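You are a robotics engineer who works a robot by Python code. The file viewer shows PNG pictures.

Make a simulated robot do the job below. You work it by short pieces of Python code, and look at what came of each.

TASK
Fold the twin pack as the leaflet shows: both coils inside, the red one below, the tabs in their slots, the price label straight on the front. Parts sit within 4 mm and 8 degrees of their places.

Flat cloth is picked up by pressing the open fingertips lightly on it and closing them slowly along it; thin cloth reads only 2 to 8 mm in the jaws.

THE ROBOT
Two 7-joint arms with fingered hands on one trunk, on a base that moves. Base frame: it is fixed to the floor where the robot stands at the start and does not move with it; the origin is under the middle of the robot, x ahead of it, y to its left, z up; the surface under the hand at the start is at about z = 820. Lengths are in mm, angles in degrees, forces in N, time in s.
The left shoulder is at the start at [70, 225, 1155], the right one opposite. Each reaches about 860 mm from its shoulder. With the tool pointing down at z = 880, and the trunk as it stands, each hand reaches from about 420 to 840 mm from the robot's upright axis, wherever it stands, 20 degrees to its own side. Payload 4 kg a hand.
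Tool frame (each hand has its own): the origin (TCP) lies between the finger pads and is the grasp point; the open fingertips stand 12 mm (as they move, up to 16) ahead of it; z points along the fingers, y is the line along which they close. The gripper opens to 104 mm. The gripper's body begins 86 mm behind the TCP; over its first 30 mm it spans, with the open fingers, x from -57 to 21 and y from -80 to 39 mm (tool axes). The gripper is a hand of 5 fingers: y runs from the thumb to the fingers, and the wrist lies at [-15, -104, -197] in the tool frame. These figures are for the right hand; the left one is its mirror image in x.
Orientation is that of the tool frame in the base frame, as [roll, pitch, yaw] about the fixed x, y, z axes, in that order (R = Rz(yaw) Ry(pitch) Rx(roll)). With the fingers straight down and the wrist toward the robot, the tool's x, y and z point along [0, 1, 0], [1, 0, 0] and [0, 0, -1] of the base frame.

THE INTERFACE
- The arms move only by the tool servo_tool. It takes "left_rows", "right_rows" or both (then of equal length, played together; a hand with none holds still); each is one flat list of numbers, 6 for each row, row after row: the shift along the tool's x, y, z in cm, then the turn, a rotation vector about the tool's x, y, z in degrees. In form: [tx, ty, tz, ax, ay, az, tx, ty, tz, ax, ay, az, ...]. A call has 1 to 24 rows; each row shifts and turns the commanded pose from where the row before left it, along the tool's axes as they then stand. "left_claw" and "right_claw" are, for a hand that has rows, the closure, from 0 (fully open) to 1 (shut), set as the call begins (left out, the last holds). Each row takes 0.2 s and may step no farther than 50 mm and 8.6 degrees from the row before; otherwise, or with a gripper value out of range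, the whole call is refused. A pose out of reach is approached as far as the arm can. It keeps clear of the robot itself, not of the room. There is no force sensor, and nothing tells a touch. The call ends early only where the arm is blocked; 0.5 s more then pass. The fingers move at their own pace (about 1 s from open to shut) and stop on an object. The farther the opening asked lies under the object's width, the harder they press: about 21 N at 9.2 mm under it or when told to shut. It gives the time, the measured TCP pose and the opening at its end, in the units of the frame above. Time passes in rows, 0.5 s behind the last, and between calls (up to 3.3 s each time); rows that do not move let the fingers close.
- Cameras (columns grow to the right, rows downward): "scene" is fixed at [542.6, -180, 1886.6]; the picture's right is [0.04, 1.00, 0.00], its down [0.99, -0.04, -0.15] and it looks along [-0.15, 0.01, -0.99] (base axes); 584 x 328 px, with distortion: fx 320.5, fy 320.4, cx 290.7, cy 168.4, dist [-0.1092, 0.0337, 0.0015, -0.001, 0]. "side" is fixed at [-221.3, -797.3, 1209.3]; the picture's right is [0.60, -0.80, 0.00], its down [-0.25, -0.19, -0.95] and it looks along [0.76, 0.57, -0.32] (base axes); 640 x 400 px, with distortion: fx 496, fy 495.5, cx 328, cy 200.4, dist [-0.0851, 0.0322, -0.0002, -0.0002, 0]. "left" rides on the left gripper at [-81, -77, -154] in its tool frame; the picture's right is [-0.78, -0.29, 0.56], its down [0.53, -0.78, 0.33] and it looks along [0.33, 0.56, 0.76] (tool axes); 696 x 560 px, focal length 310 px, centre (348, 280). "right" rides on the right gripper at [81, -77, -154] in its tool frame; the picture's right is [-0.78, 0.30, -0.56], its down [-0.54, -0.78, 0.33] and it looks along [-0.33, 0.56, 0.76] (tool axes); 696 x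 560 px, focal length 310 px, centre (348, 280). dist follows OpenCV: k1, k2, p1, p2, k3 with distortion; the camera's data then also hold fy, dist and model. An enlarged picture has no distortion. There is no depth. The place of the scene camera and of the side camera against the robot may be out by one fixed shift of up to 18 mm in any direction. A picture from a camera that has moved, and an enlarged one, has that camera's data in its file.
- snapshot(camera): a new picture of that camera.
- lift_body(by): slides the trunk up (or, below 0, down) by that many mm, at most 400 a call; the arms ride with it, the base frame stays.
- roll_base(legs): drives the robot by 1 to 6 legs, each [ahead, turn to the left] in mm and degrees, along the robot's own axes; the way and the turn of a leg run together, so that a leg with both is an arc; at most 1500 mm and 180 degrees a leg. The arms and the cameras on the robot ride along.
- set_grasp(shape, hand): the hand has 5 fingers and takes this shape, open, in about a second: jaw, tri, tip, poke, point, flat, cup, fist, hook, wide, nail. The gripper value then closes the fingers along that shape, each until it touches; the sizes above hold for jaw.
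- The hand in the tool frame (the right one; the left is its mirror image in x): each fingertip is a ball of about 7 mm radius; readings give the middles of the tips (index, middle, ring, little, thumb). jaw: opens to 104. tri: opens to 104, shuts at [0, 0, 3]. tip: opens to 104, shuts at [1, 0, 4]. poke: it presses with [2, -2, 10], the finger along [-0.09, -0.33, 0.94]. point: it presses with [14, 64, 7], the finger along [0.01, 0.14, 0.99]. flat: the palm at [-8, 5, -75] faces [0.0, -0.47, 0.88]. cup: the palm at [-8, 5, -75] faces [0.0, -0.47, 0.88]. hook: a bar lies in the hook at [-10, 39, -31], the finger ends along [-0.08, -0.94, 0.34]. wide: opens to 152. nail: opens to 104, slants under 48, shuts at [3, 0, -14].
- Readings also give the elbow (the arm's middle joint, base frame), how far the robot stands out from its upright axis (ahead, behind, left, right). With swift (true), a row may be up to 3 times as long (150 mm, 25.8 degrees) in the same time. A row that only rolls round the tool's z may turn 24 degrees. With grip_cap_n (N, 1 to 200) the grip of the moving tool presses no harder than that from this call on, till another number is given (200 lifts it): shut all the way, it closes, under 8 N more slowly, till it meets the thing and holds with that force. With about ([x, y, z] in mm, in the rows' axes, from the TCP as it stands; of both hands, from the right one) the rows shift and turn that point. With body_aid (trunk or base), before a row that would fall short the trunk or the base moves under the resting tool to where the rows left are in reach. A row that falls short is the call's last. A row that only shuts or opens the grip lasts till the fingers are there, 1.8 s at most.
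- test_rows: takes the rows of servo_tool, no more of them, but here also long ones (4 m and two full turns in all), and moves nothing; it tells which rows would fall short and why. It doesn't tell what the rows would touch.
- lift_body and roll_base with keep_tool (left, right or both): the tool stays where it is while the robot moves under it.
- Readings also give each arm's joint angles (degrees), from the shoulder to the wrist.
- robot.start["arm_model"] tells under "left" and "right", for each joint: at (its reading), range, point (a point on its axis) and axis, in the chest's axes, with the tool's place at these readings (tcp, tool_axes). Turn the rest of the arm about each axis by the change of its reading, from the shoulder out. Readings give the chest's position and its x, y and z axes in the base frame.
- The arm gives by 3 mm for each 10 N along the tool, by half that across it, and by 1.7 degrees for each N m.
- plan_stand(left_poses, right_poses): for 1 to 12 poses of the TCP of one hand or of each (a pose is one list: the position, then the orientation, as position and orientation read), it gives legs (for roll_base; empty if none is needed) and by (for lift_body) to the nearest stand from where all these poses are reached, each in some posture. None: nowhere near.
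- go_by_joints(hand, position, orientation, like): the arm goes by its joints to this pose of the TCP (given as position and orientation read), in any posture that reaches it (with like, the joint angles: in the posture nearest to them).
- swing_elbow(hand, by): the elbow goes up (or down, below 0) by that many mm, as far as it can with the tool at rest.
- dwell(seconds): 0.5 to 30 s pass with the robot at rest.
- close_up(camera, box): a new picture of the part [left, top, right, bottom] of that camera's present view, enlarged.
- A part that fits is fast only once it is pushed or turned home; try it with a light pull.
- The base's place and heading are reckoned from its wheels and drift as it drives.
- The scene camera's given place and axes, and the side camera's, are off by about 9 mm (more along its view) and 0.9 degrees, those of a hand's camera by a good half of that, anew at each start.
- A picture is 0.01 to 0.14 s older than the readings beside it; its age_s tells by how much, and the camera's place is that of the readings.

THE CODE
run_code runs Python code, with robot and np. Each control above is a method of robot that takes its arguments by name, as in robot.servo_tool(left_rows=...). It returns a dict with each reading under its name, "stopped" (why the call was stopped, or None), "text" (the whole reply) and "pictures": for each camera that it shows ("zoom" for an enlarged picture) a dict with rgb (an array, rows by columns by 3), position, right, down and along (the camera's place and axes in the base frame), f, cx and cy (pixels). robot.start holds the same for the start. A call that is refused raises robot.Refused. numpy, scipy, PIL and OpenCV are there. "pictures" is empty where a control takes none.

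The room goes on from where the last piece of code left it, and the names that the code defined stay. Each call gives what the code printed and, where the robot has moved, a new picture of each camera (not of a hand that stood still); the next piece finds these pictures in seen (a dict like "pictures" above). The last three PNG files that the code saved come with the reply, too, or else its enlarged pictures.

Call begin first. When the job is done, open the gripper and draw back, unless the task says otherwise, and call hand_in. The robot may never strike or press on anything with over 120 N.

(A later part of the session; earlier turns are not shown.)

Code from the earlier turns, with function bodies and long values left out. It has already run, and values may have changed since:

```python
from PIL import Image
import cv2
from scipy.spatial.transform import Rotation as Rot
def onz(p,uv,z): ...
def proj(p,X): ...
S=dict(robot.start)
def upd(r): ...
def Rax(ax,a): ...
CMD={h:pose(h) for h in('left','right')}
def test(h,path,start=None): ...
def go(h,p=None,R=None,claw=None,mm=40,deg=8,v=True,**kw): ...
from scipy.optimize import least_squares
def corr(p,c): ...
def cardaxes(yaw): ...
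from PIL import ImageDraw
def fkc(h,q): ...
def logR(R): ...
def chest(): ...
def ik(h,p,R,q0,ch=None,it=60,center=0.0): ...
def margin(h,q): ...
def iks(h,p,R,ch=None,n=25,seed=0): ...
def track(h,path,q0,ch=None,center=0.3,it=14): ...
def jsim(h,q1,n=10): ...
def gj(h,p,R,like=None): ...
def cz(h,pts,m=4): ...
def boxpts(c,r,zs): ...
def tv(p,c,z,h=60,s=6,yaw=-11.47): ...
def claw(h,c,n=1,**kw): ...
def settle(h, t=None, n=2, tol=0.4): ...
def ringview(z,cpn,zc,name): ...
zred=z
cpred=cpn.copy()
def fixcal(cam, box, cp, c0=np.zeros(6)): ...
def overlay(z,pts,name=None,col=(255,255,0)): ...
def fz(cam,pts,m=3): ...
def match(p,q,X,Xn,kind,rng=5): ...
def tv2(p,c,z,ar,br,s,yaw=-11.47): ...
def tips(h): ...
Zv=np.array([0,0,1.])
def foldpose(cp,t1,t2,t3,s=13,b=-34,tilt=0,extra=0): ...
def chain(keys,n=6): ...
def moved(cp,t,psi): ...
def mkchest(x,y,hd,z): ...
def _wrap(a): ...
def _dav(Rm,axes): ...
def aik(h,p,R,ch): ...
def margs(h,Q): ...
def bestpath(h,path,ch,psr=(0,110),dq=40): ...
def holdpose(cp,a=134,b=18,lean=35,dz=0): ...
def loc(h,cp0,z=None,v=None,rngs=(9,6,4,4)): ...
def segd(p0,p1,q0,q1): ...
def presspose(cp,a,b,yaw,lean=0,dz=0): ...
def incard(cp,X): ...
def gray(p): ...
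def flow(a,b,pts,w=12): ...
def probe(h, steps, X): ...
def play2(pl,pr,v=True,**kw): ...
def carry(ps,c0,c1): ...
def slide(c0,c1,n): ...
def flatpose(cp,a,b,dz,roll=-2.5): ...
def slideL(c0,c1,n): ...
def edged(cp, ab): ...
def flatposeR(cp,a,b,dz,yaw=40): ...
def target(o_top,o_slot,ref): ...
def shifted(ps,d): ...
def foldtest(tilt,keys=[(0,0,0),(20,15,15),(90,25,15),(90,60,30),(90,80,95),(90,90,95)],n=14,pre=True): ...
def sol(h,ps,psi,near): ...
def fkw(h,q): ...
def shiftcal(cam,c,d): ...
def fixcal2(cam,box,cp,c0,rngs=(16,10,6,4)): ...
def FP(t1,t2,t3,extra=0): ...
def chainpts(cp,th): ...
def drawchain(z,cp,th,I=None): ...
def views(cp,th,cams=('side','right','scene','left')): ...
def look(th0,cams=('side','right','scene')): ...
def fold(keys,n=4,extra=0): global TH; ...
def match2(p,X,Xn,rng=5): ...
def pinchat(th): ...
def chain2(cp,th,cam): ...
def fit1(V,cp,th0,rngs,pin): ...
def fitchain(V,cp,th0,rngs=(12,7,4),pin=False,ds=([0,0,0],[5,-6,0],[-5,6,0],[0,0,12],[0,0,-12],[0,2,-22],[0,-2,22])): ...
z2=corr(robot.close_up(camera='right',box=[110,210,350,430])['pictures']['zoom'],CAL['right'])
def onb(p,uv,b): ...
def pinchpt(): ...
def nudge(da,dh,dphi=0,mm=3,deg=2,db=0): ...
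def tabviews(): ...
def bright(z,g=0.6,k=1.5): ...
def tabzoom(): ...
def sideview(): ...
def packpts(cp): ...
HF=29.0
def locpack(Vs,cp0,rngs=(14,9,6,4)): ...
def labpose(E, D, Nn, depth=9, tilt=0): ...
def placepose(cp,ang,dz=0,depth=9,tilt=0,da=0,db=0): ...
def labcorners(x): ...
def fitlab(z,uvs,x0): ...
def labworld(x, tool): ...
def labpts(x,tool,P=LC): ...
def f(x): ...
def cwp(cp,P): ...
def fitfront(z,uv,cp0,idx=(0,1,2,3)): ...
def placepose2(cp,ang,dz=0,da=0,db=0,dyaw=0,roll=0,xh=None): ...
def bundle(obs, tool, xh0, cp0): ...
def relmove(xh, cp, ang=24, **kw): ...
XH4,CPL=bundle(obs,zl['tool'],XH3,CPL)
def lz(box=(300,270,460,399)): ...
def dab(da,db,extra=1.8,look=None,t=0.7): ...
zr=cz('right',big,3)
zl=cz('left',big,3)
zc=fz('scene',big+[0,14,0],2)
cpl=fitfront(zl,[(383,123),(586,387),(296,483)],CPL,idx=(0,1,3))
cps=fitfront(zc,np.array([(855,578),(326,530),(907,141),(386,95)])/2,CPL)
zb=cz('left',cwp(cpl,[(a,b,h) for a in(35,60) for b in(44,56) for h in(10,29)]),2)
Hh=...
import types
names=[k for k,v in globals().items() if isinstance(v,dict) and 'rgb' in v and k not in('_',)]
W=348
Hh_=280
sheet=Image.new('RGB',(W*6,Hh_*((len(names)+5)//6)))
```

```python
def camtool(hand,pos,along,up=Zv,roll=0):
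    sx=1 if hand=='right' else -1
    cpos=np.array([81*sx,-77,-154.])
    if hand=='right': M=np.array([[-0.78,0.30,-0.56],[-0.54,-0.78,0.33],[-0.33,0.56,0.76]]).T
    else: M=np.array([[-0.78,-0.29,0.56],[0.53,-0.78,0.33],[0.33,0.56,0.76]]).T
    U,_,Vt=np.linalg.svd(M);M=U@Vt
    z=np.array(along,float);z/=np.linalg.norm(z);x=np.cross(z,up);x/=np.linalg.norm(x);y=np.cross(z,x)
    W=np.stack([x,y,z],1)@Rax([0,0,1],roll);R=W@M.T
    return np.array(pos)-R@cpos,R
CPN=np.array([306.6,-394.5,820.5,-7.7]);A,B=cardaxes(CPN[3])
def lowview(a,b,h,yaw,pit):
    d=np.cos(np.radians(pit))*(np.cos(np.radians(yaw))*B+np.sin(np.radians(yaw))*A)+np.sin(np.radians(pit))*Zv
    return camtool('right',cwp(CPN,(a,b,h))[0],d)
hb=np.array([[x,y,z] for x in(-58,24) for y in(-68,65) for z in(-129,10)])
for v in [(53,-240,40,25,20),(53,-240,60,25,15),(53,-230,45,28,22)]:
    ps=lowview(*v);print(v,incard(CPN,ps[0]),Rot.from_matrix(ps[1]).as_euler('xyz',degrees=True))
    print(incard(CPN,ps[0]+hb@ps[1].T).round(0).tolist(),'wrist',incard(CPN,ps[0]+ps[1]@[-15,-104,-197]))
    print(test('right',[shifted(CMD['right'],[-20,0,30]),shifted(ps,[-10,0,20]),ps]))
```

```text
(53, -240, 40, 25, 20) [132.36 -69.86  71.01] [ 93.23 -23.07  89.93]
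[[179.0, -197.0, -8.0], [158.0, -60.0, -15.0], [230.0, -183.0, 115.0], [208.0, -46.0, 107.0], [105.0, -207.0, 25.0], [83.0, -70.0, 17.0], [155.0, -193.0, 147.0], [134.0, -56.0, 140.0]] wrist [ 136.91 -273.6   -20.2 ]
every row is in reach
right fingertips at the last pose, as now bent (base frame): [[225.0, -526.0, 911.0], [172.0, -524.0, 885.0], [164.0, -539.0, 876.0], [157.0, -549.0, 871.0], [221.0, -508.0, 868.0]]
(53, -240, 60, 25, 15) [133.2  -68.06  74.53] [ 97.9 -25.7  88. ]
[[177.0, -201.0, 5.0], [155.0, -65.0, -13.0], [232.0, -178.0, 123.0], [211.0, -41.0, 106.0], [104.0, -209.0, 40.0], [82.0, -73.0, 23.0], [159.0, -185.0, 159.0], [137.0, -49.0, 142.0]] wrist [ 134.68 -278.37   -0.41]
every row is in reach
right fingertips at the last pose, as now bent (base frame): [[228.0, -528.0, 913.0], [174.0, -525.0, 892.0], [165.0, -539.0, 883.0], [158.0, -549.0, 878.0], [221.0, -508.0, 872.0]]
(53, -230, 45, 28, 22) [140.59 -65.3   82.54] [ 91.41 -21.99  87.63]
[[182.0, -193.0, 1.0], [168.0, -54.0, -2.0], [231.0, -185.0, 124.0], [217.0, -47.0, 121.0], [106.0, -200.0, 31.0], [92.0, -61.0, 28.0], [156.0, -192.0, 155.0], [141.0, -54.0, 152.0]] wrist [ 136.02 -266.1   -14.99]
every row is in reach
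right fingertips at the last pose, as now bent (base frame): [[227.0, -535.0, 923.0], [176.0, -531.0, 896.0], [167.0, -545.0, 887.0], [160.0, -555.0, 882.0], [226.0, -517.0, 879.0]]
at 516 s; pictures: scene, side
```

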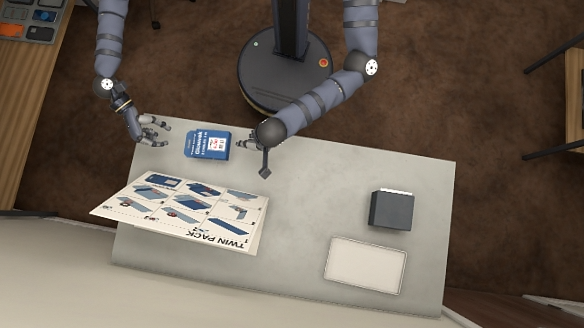

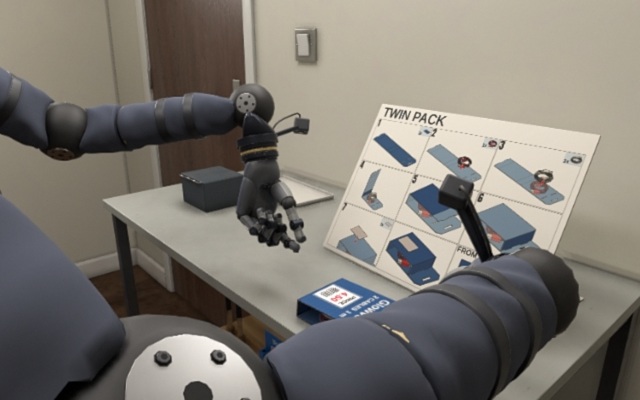

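```python
VW=[zr,zl,zc]
ps=lowview(53,-245,55,25,17)
go('right',*shifted(CMD['right'],[-25,0,40]),mm=15)
ph=lowview(45,-215,140,28,-5)
print(incard(CPN,ph[0]))
go('right',*ph,mm=20,deg=6)
r=upd(robot.dwell(seconds=0.6))
side_box=cwp(CPN,[(a,b,h) for a in(-4,114) for b in(-56,-30) for h in(-2,HF+2)])
big=cwp(CPN,[(a,b,h) for a in(-2,158) for b in(-56,48) for h in(0,HF)])
v1=cz('right',big,2);Image.fromarray(v1['rgb']).save('a.png')
print(incard(CPN,tips('right')),S['right_elbow'])
```

```text
right at [ 252.1 -580.3  942.6] err [0.93 0.84 2.15] [-0.16  0.28  0.03] w 31.8 q [ 44.  47. -51.  75. 110. -43.   2.]
[131.05 -53.21  88.76]
right at [ 235.8 -517.6  908. ] err [0.51 0.37 1.26] [-0.09  0.09 -0.33] w 31.8 q [ 46.  39. -99.  96. 122.  78. -24.]
[[ 144.26  -39.82  101.95]
 [ 143.13  -98.94   99.15]
 [ 156.   -108.63   89.93]
 [ 166.21 -117.38   85.68]
 [ 118.03  -61.54   68.47]] [-156.1, -674.0, 1063.0]
at 522 s; pictures: scene, right, side, a.png
```

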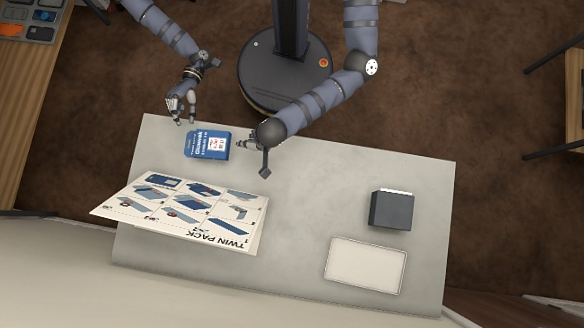

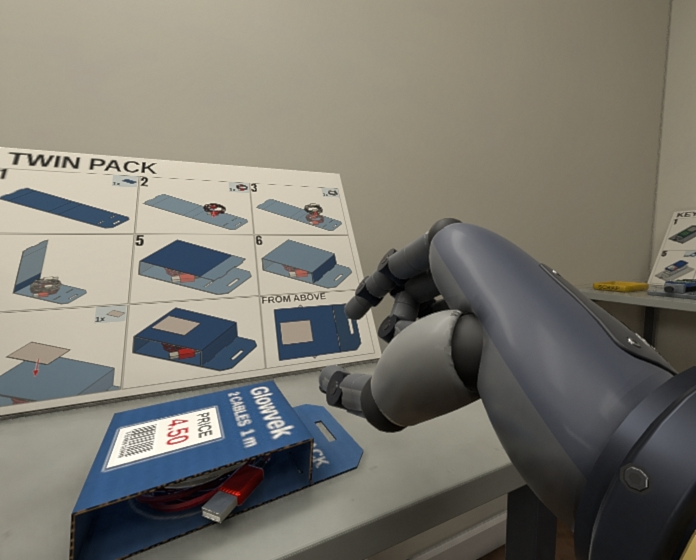

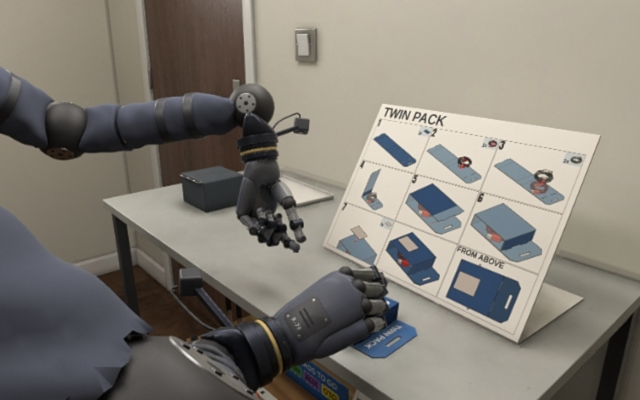

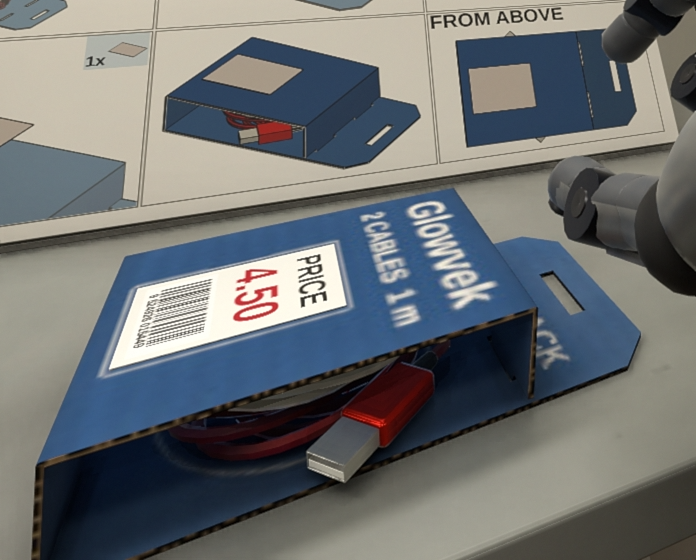

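```python
print(incard(CPN,ps[0]))
go('right',*shifted(ps,[0,0,12]),mm=8,deg=4)
r=upd(robot.dwell(seconds=0.6))
print(incard(CPN,tips('right')))
v2=cz('right',side_box,2)
def br(z,g=0.5,s=2):
    I=Image.fromarray(np.clip(255*(z['rgb']/255.)**g,0,255).astype(np.uint8));return I.resize((I.size[0]*s,I.size[1]*s),Image.LANCZOS)
br(v2).save('a.png')
br(v1).save('b.png')
```

```text
[132.93 -73.62  76.14]
right at [ 216.2 -519.   907.1] err [-0.37  2.63  1.54] [-0.43  0.1  -0.15] w 31.8 q [  42.   34. -104.   80.  100.   91.  -14.]
[[ 144.82  -64.68  107.13]
 [ 148.53 -119.32   84.65]
 [ 163.34 -125.05   75.04]
 [ 174.7  -131.63   69.9 ]
 [ 125.67  -74.17   64.42]]
at 524 s; pictures: scene, right, side, a.png, b.png
```

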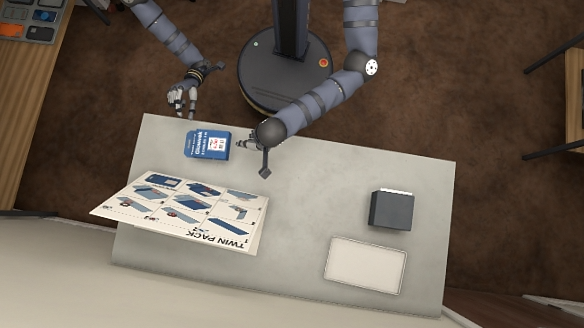

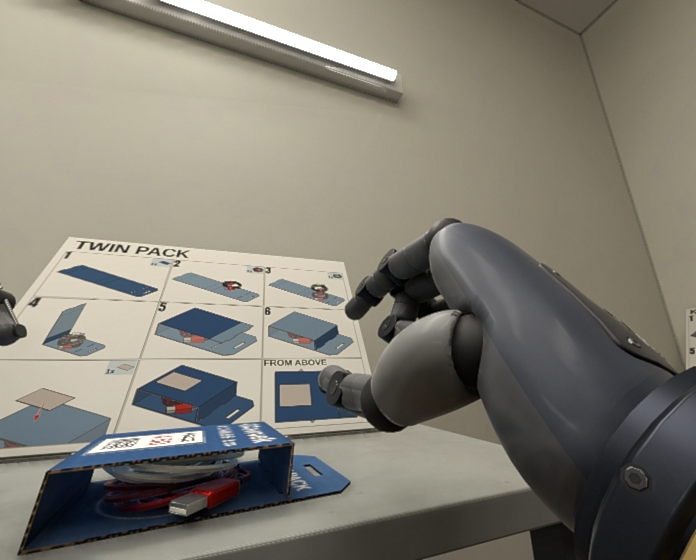

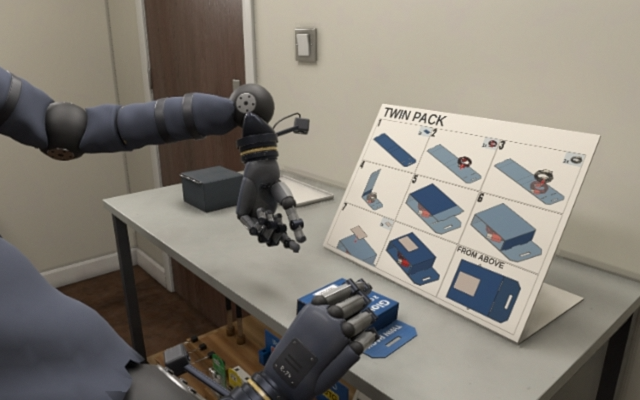

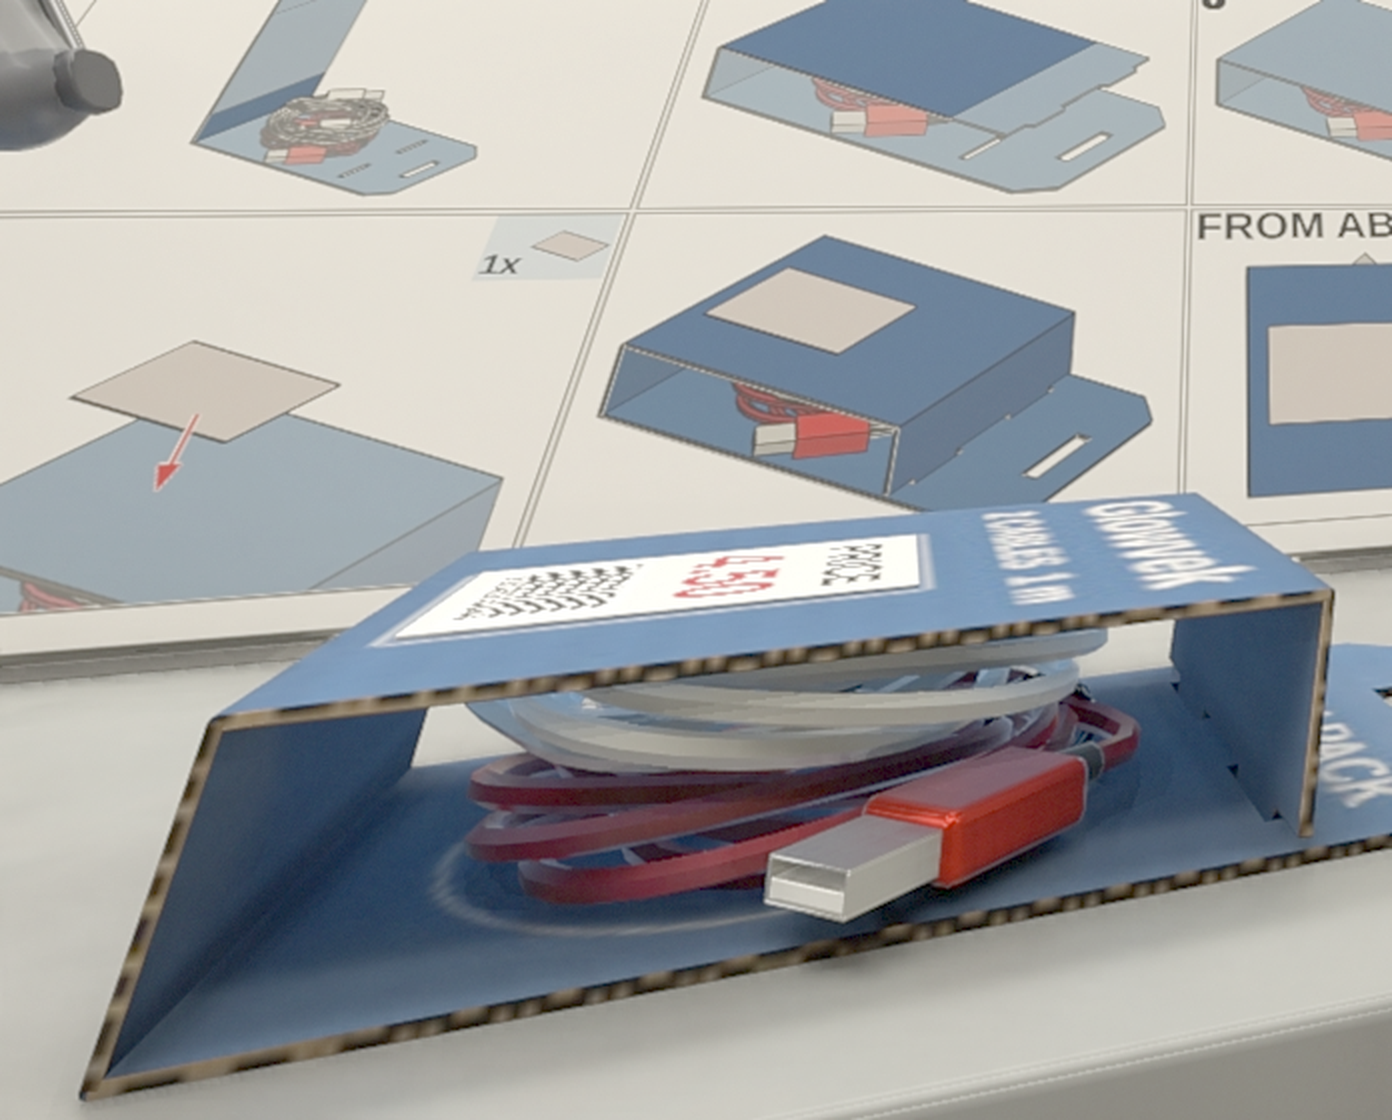

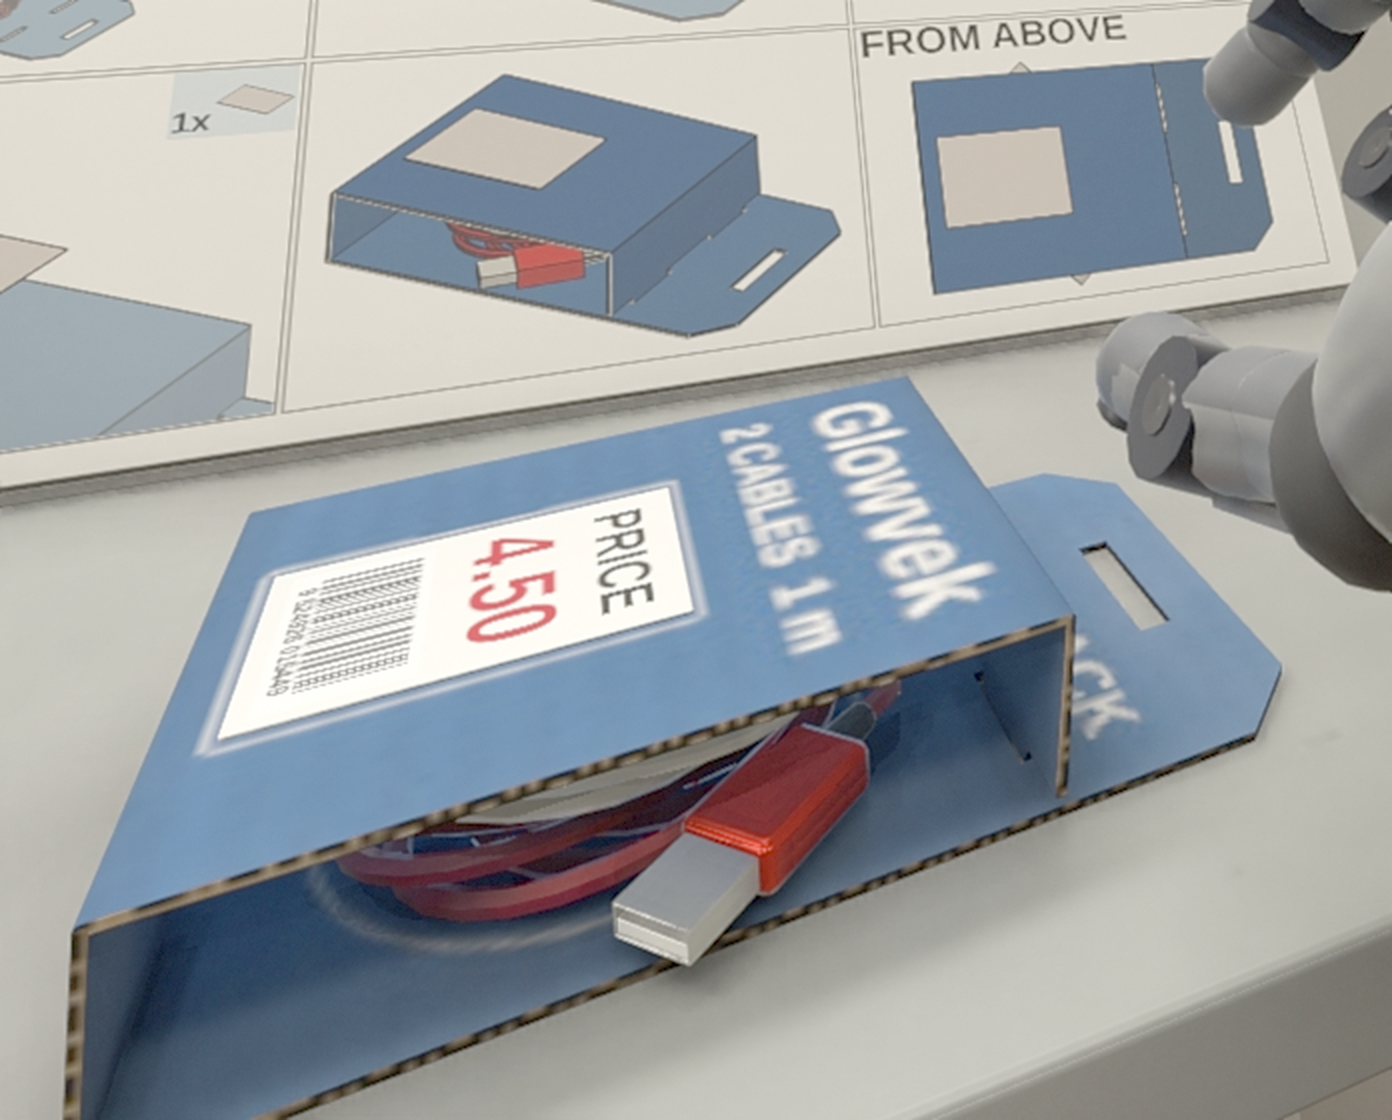

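```python
h2=lambda d:{k:(np.array(v)+.5)/2-.5 for k,v in d.items()}
OBS=[(VW[0],dict(p0=(238,59),p1=(528,90),p2=(56,334),p3=(384,423),bn=(122,369),tn=(430,452),tf=(556,141),h0=(649,152),h1=(677,196),h2=(600,446),h3=(541,485),RT=(243,431))),
(VW[1],dict(p0=(383,123),p1=(586,387),p3=(296,483),bf=(363,46),bn=(89,186),h0=(604,367),tf=(561,311),WB=(475,203),WT=(478,216))),
(VW[2],h2(dict(p0=(855,578),p1=(326,530),p2=(907,141),p3=(386,95),bf=(897,604),bn=(949,179),h3=(291,119),h2=(228,167),h1=(182,485),h0=(230,546),tf=(380,560),WB=(653,583),RT=(664,112)))),
(v2,h2(dict(p2=(210,719),p3=(1334,590),p1=(1197,492),p0=(467,552),bn=(79,1098),tn=(1311,836),RT=(842,886),RB=(843,922),RI=(765,901),RH=(946,888),RH2=(1084,818)))),
(v1,h2(dict(p2=(73,930),p3=(1075,615),p1=(909,376),p0=(250,513),tn=(1066,797),h3=(1256,736),h2=(1281,664),h1=(1117,484),h0=(1043,473),RT=(689,941),RB=(690,966),RI=(614,938),RH=(768,895),RH2=(868,783))))]
free={'RT':(57,-53,6),'RB':(57,-53,2),'RI':(50,-45,2),'RH':(66,-46,0),'RH2':(82,-35,0),'WB':(45,50,16),'WT':(45,50,20)}
def model(x):
    da,hf,t,L,dl=x[:5]
    M=dict(p0=(-t+da,46.8,hf),p1=(L+da,46.8,hf),p2=(-t+da,-46.8,hf),p3=(L+da,-46.8,hf),bf=(-t,46.8,-1),bn=(-t,-46.8,-1),tn=(L+dl,-46.8,.3),tf=(L+dl,46.8,.3),h0=(142.5,46.8,0),h1=(154.46,34.8,0),h2=(154.46,-34.8,0),h3=(142.5,-46.8,0))
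    for i,k in enumerate(free):M[k]=x[5+3*i:8+3*i]
    return M
n0=5+3*len(free)
def f(x):
    M=model(x);res=[[(x[2]-.75)/.5]]
    for i,(v,o) in enumerate(OBS):
        c=x[n0+6*i:n0+6*i+6];v=corr(v,c);res+=[c[:3]/8,c[3:]/0.7]
        res.append((proj(v,cwp(CPN,[M[k] for k in o]))-np.array(list(o.values()))).ravel()*(2 if i==2 else 1))
    return np.concatenate(res)
s=least_squares(f,np.r_[0,29,.75,110.75,0,np.array(list(free.values())).ravel(),np.zeros(30)],loss='soft_l1')
print('shear,hf,t,L,dl',s.x[:5],'rms',np.sqrt((s.fun**2).mean()),np.abs(s.fun).max())
M=model(s.x)
for k in free:print(k,M[k])
print(s.x[n0:].reshape(-1,6))
VC=[corr(v,s.x[n0+6*i:n0+6*i+6]) for i,(v,o) in enumerate(OBS)]
zf=robot.close_up(camera='right',box=[258,355,378,440])['pictures']['zoom']
I=br(v1,1,1).crop((440,10,660,160)).resize((1320,900),Image.LANCZOS);I.save('a.png')
```

```text
shear,hf,t,L,dl [  3.15  28.45   0.74 109.67   1.09] rms 1.0851847684942284 5.227290540176057
RT [ 59.53 -54.03   7.37]
RB [ 59.69 -53.88   3.99]
RI [ 51.91 -45.71   4.51]
RH [ 69.85 -45.83   2.66]
RH2 [ 85.86 -32.5    3.04]
WB [46.94 49.76 16.67]
WT [56.46 46.99 11.24]
[[  3.07  -1.06  -1.    -0.17  -0.1    0.23]
 [ -0.92   1.61  -1.18   0.25   0.08  -0.17]
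 [-13.79   1.09   1.42   0.09   0.06   0.37]
 [  2.48  -0.38   0.48  -0.31   0.11   0.09]
 [  1.17  -1.13   0.84  -0.29   0.25   0.03]]
at 524 s; pictures: a.png
```

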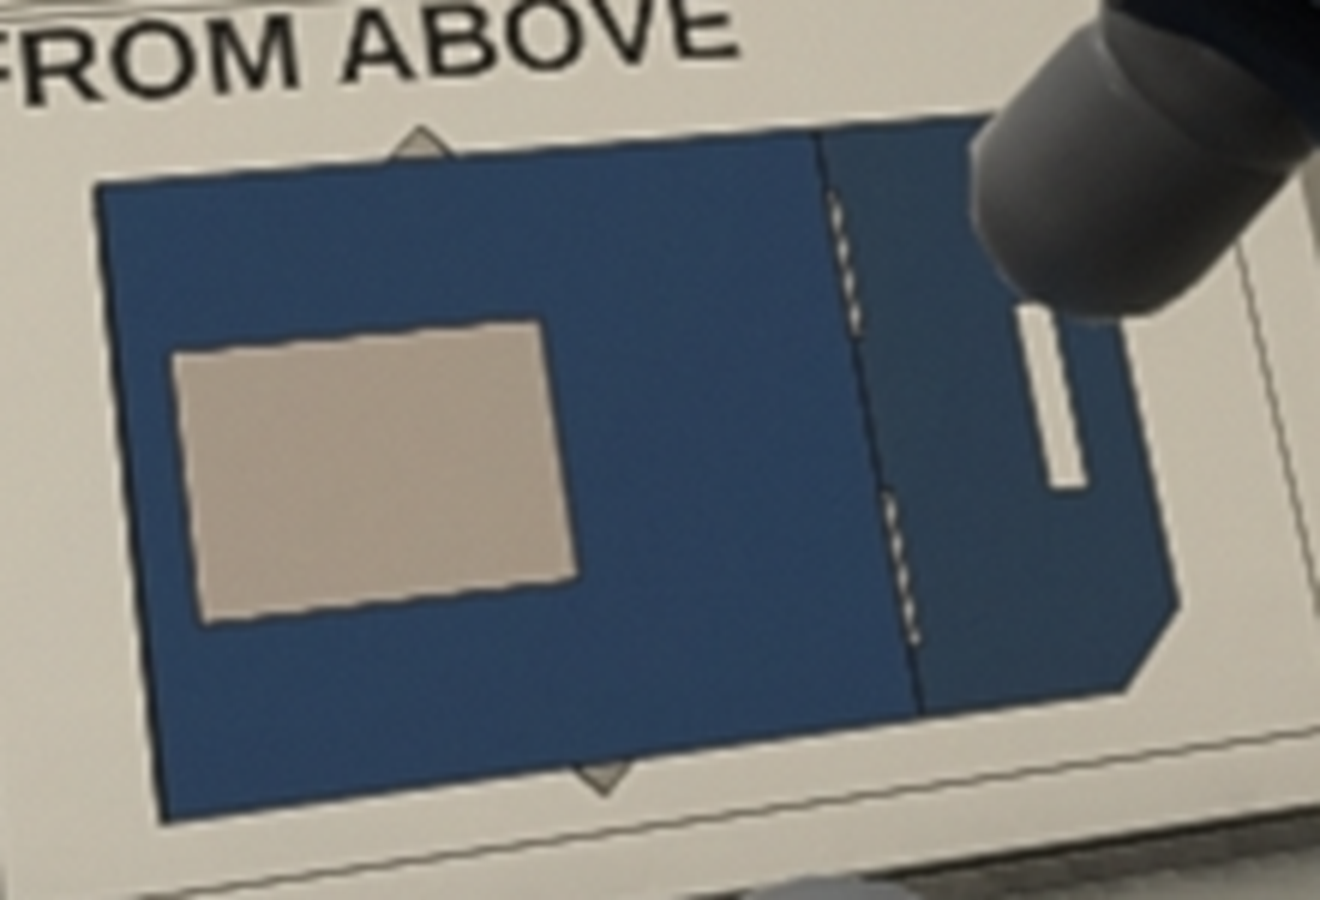

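```python
ringview(zred,cpred,cpred[2]+7.4,'a.png')
Image.fromarray(zred['rgb']).resize((1392,1120),Image.LANCZOS).save('b.png')
br(z2,0.7).save('c.png')
print(incard(cpred,zred['position']))
```

```text
[151.13 -47.13 209.2 ]
at 524 s; pictures: a.png, b.png, c.png
```

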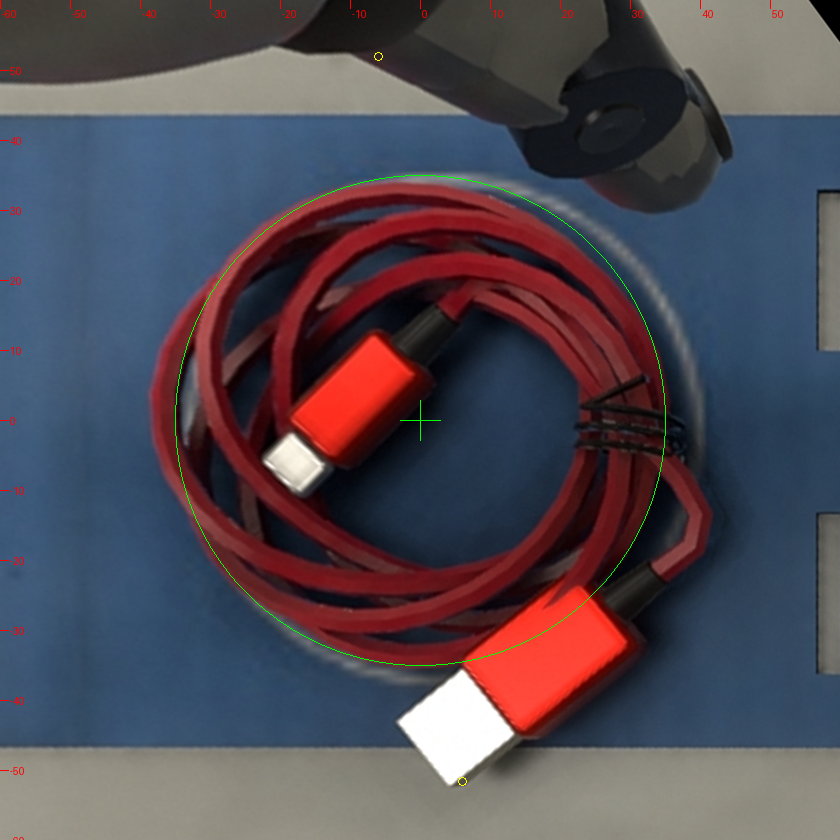

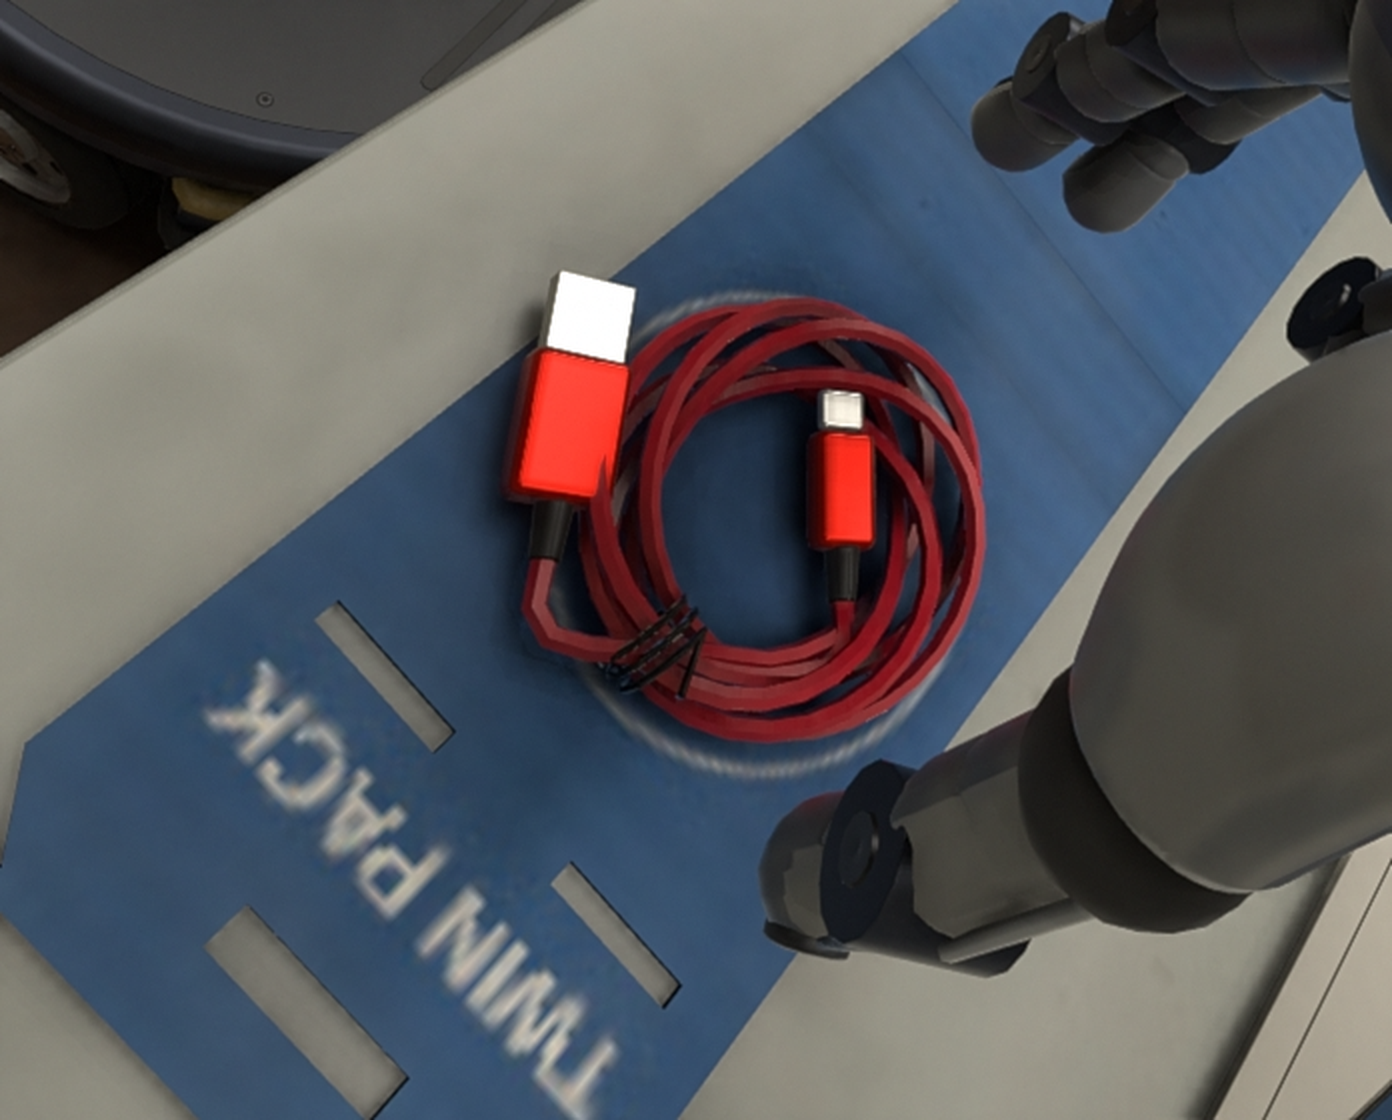

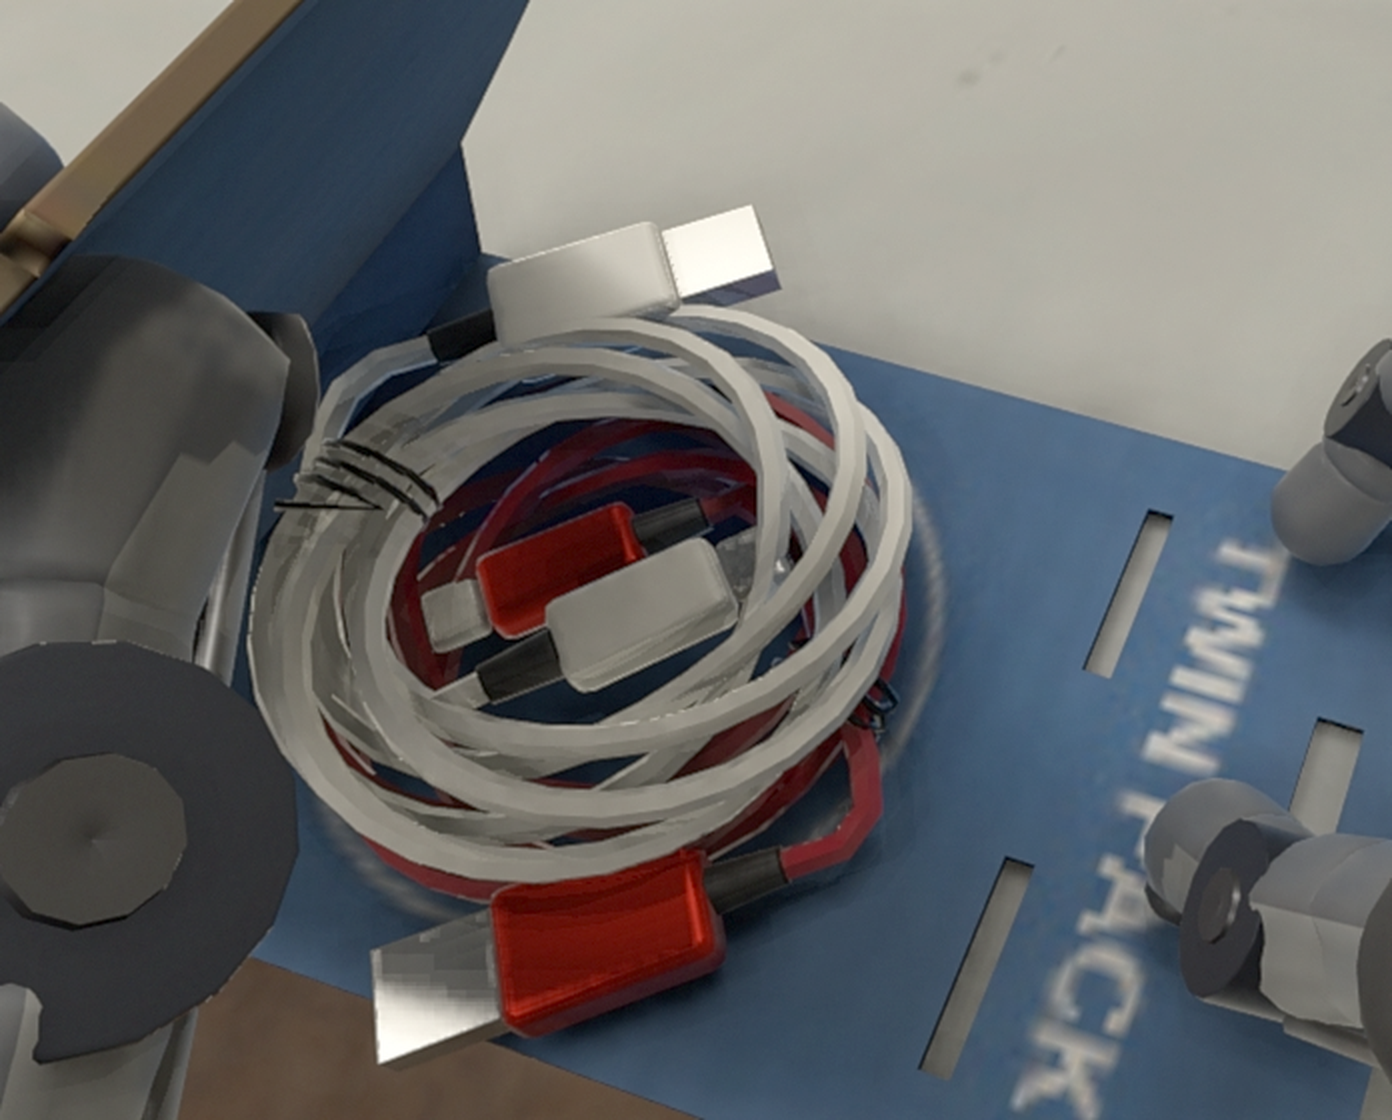

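```python
c=s.x[n0+6:n0+12];zbc=corr(zb,c)
for h in (19.5,20.1,21):
    q=[incard(CPN,onz(zbc,u,CPN[2]+h)) for u in [(326,274),(217,253),(292,343)]];q=np.array(q).reshape(3,3)
    d1=q[0]-q[1];d2=q[2]-q[0];print(h,q[0],np.degrees(np.arctan2(d1[1],d1[0])),np.degrees(np.arctan2(d2[1],d2[0]))+90)
zq=cz('right',cwp(CPN,[(a,b,h) for a in(48,92) for b in(-56,-30) for h in(0,12)]),1)
br(zq,0.6).save('a.png')
I=br(zf,1,2);I.save('b.png')
zw=cz('right',cwp(CPN,[(a,b,h) for a in(12,96) for b in(-20,0) for h in(0,29)]),1)
br(zw,0.45).save('c.png')
```

```text
19.5 [48.47 49.29 19.5 ] 43.95371014899684 43.14823025551057
20.1 [47.91 49.45 20.1 ] 43.9537101489966 43.148230255510185
21 [47.08 49.69 21.  ] 43.95371014899682 43.14823025551029
at 524 s; pictures: a.png, b.png, c.png
```

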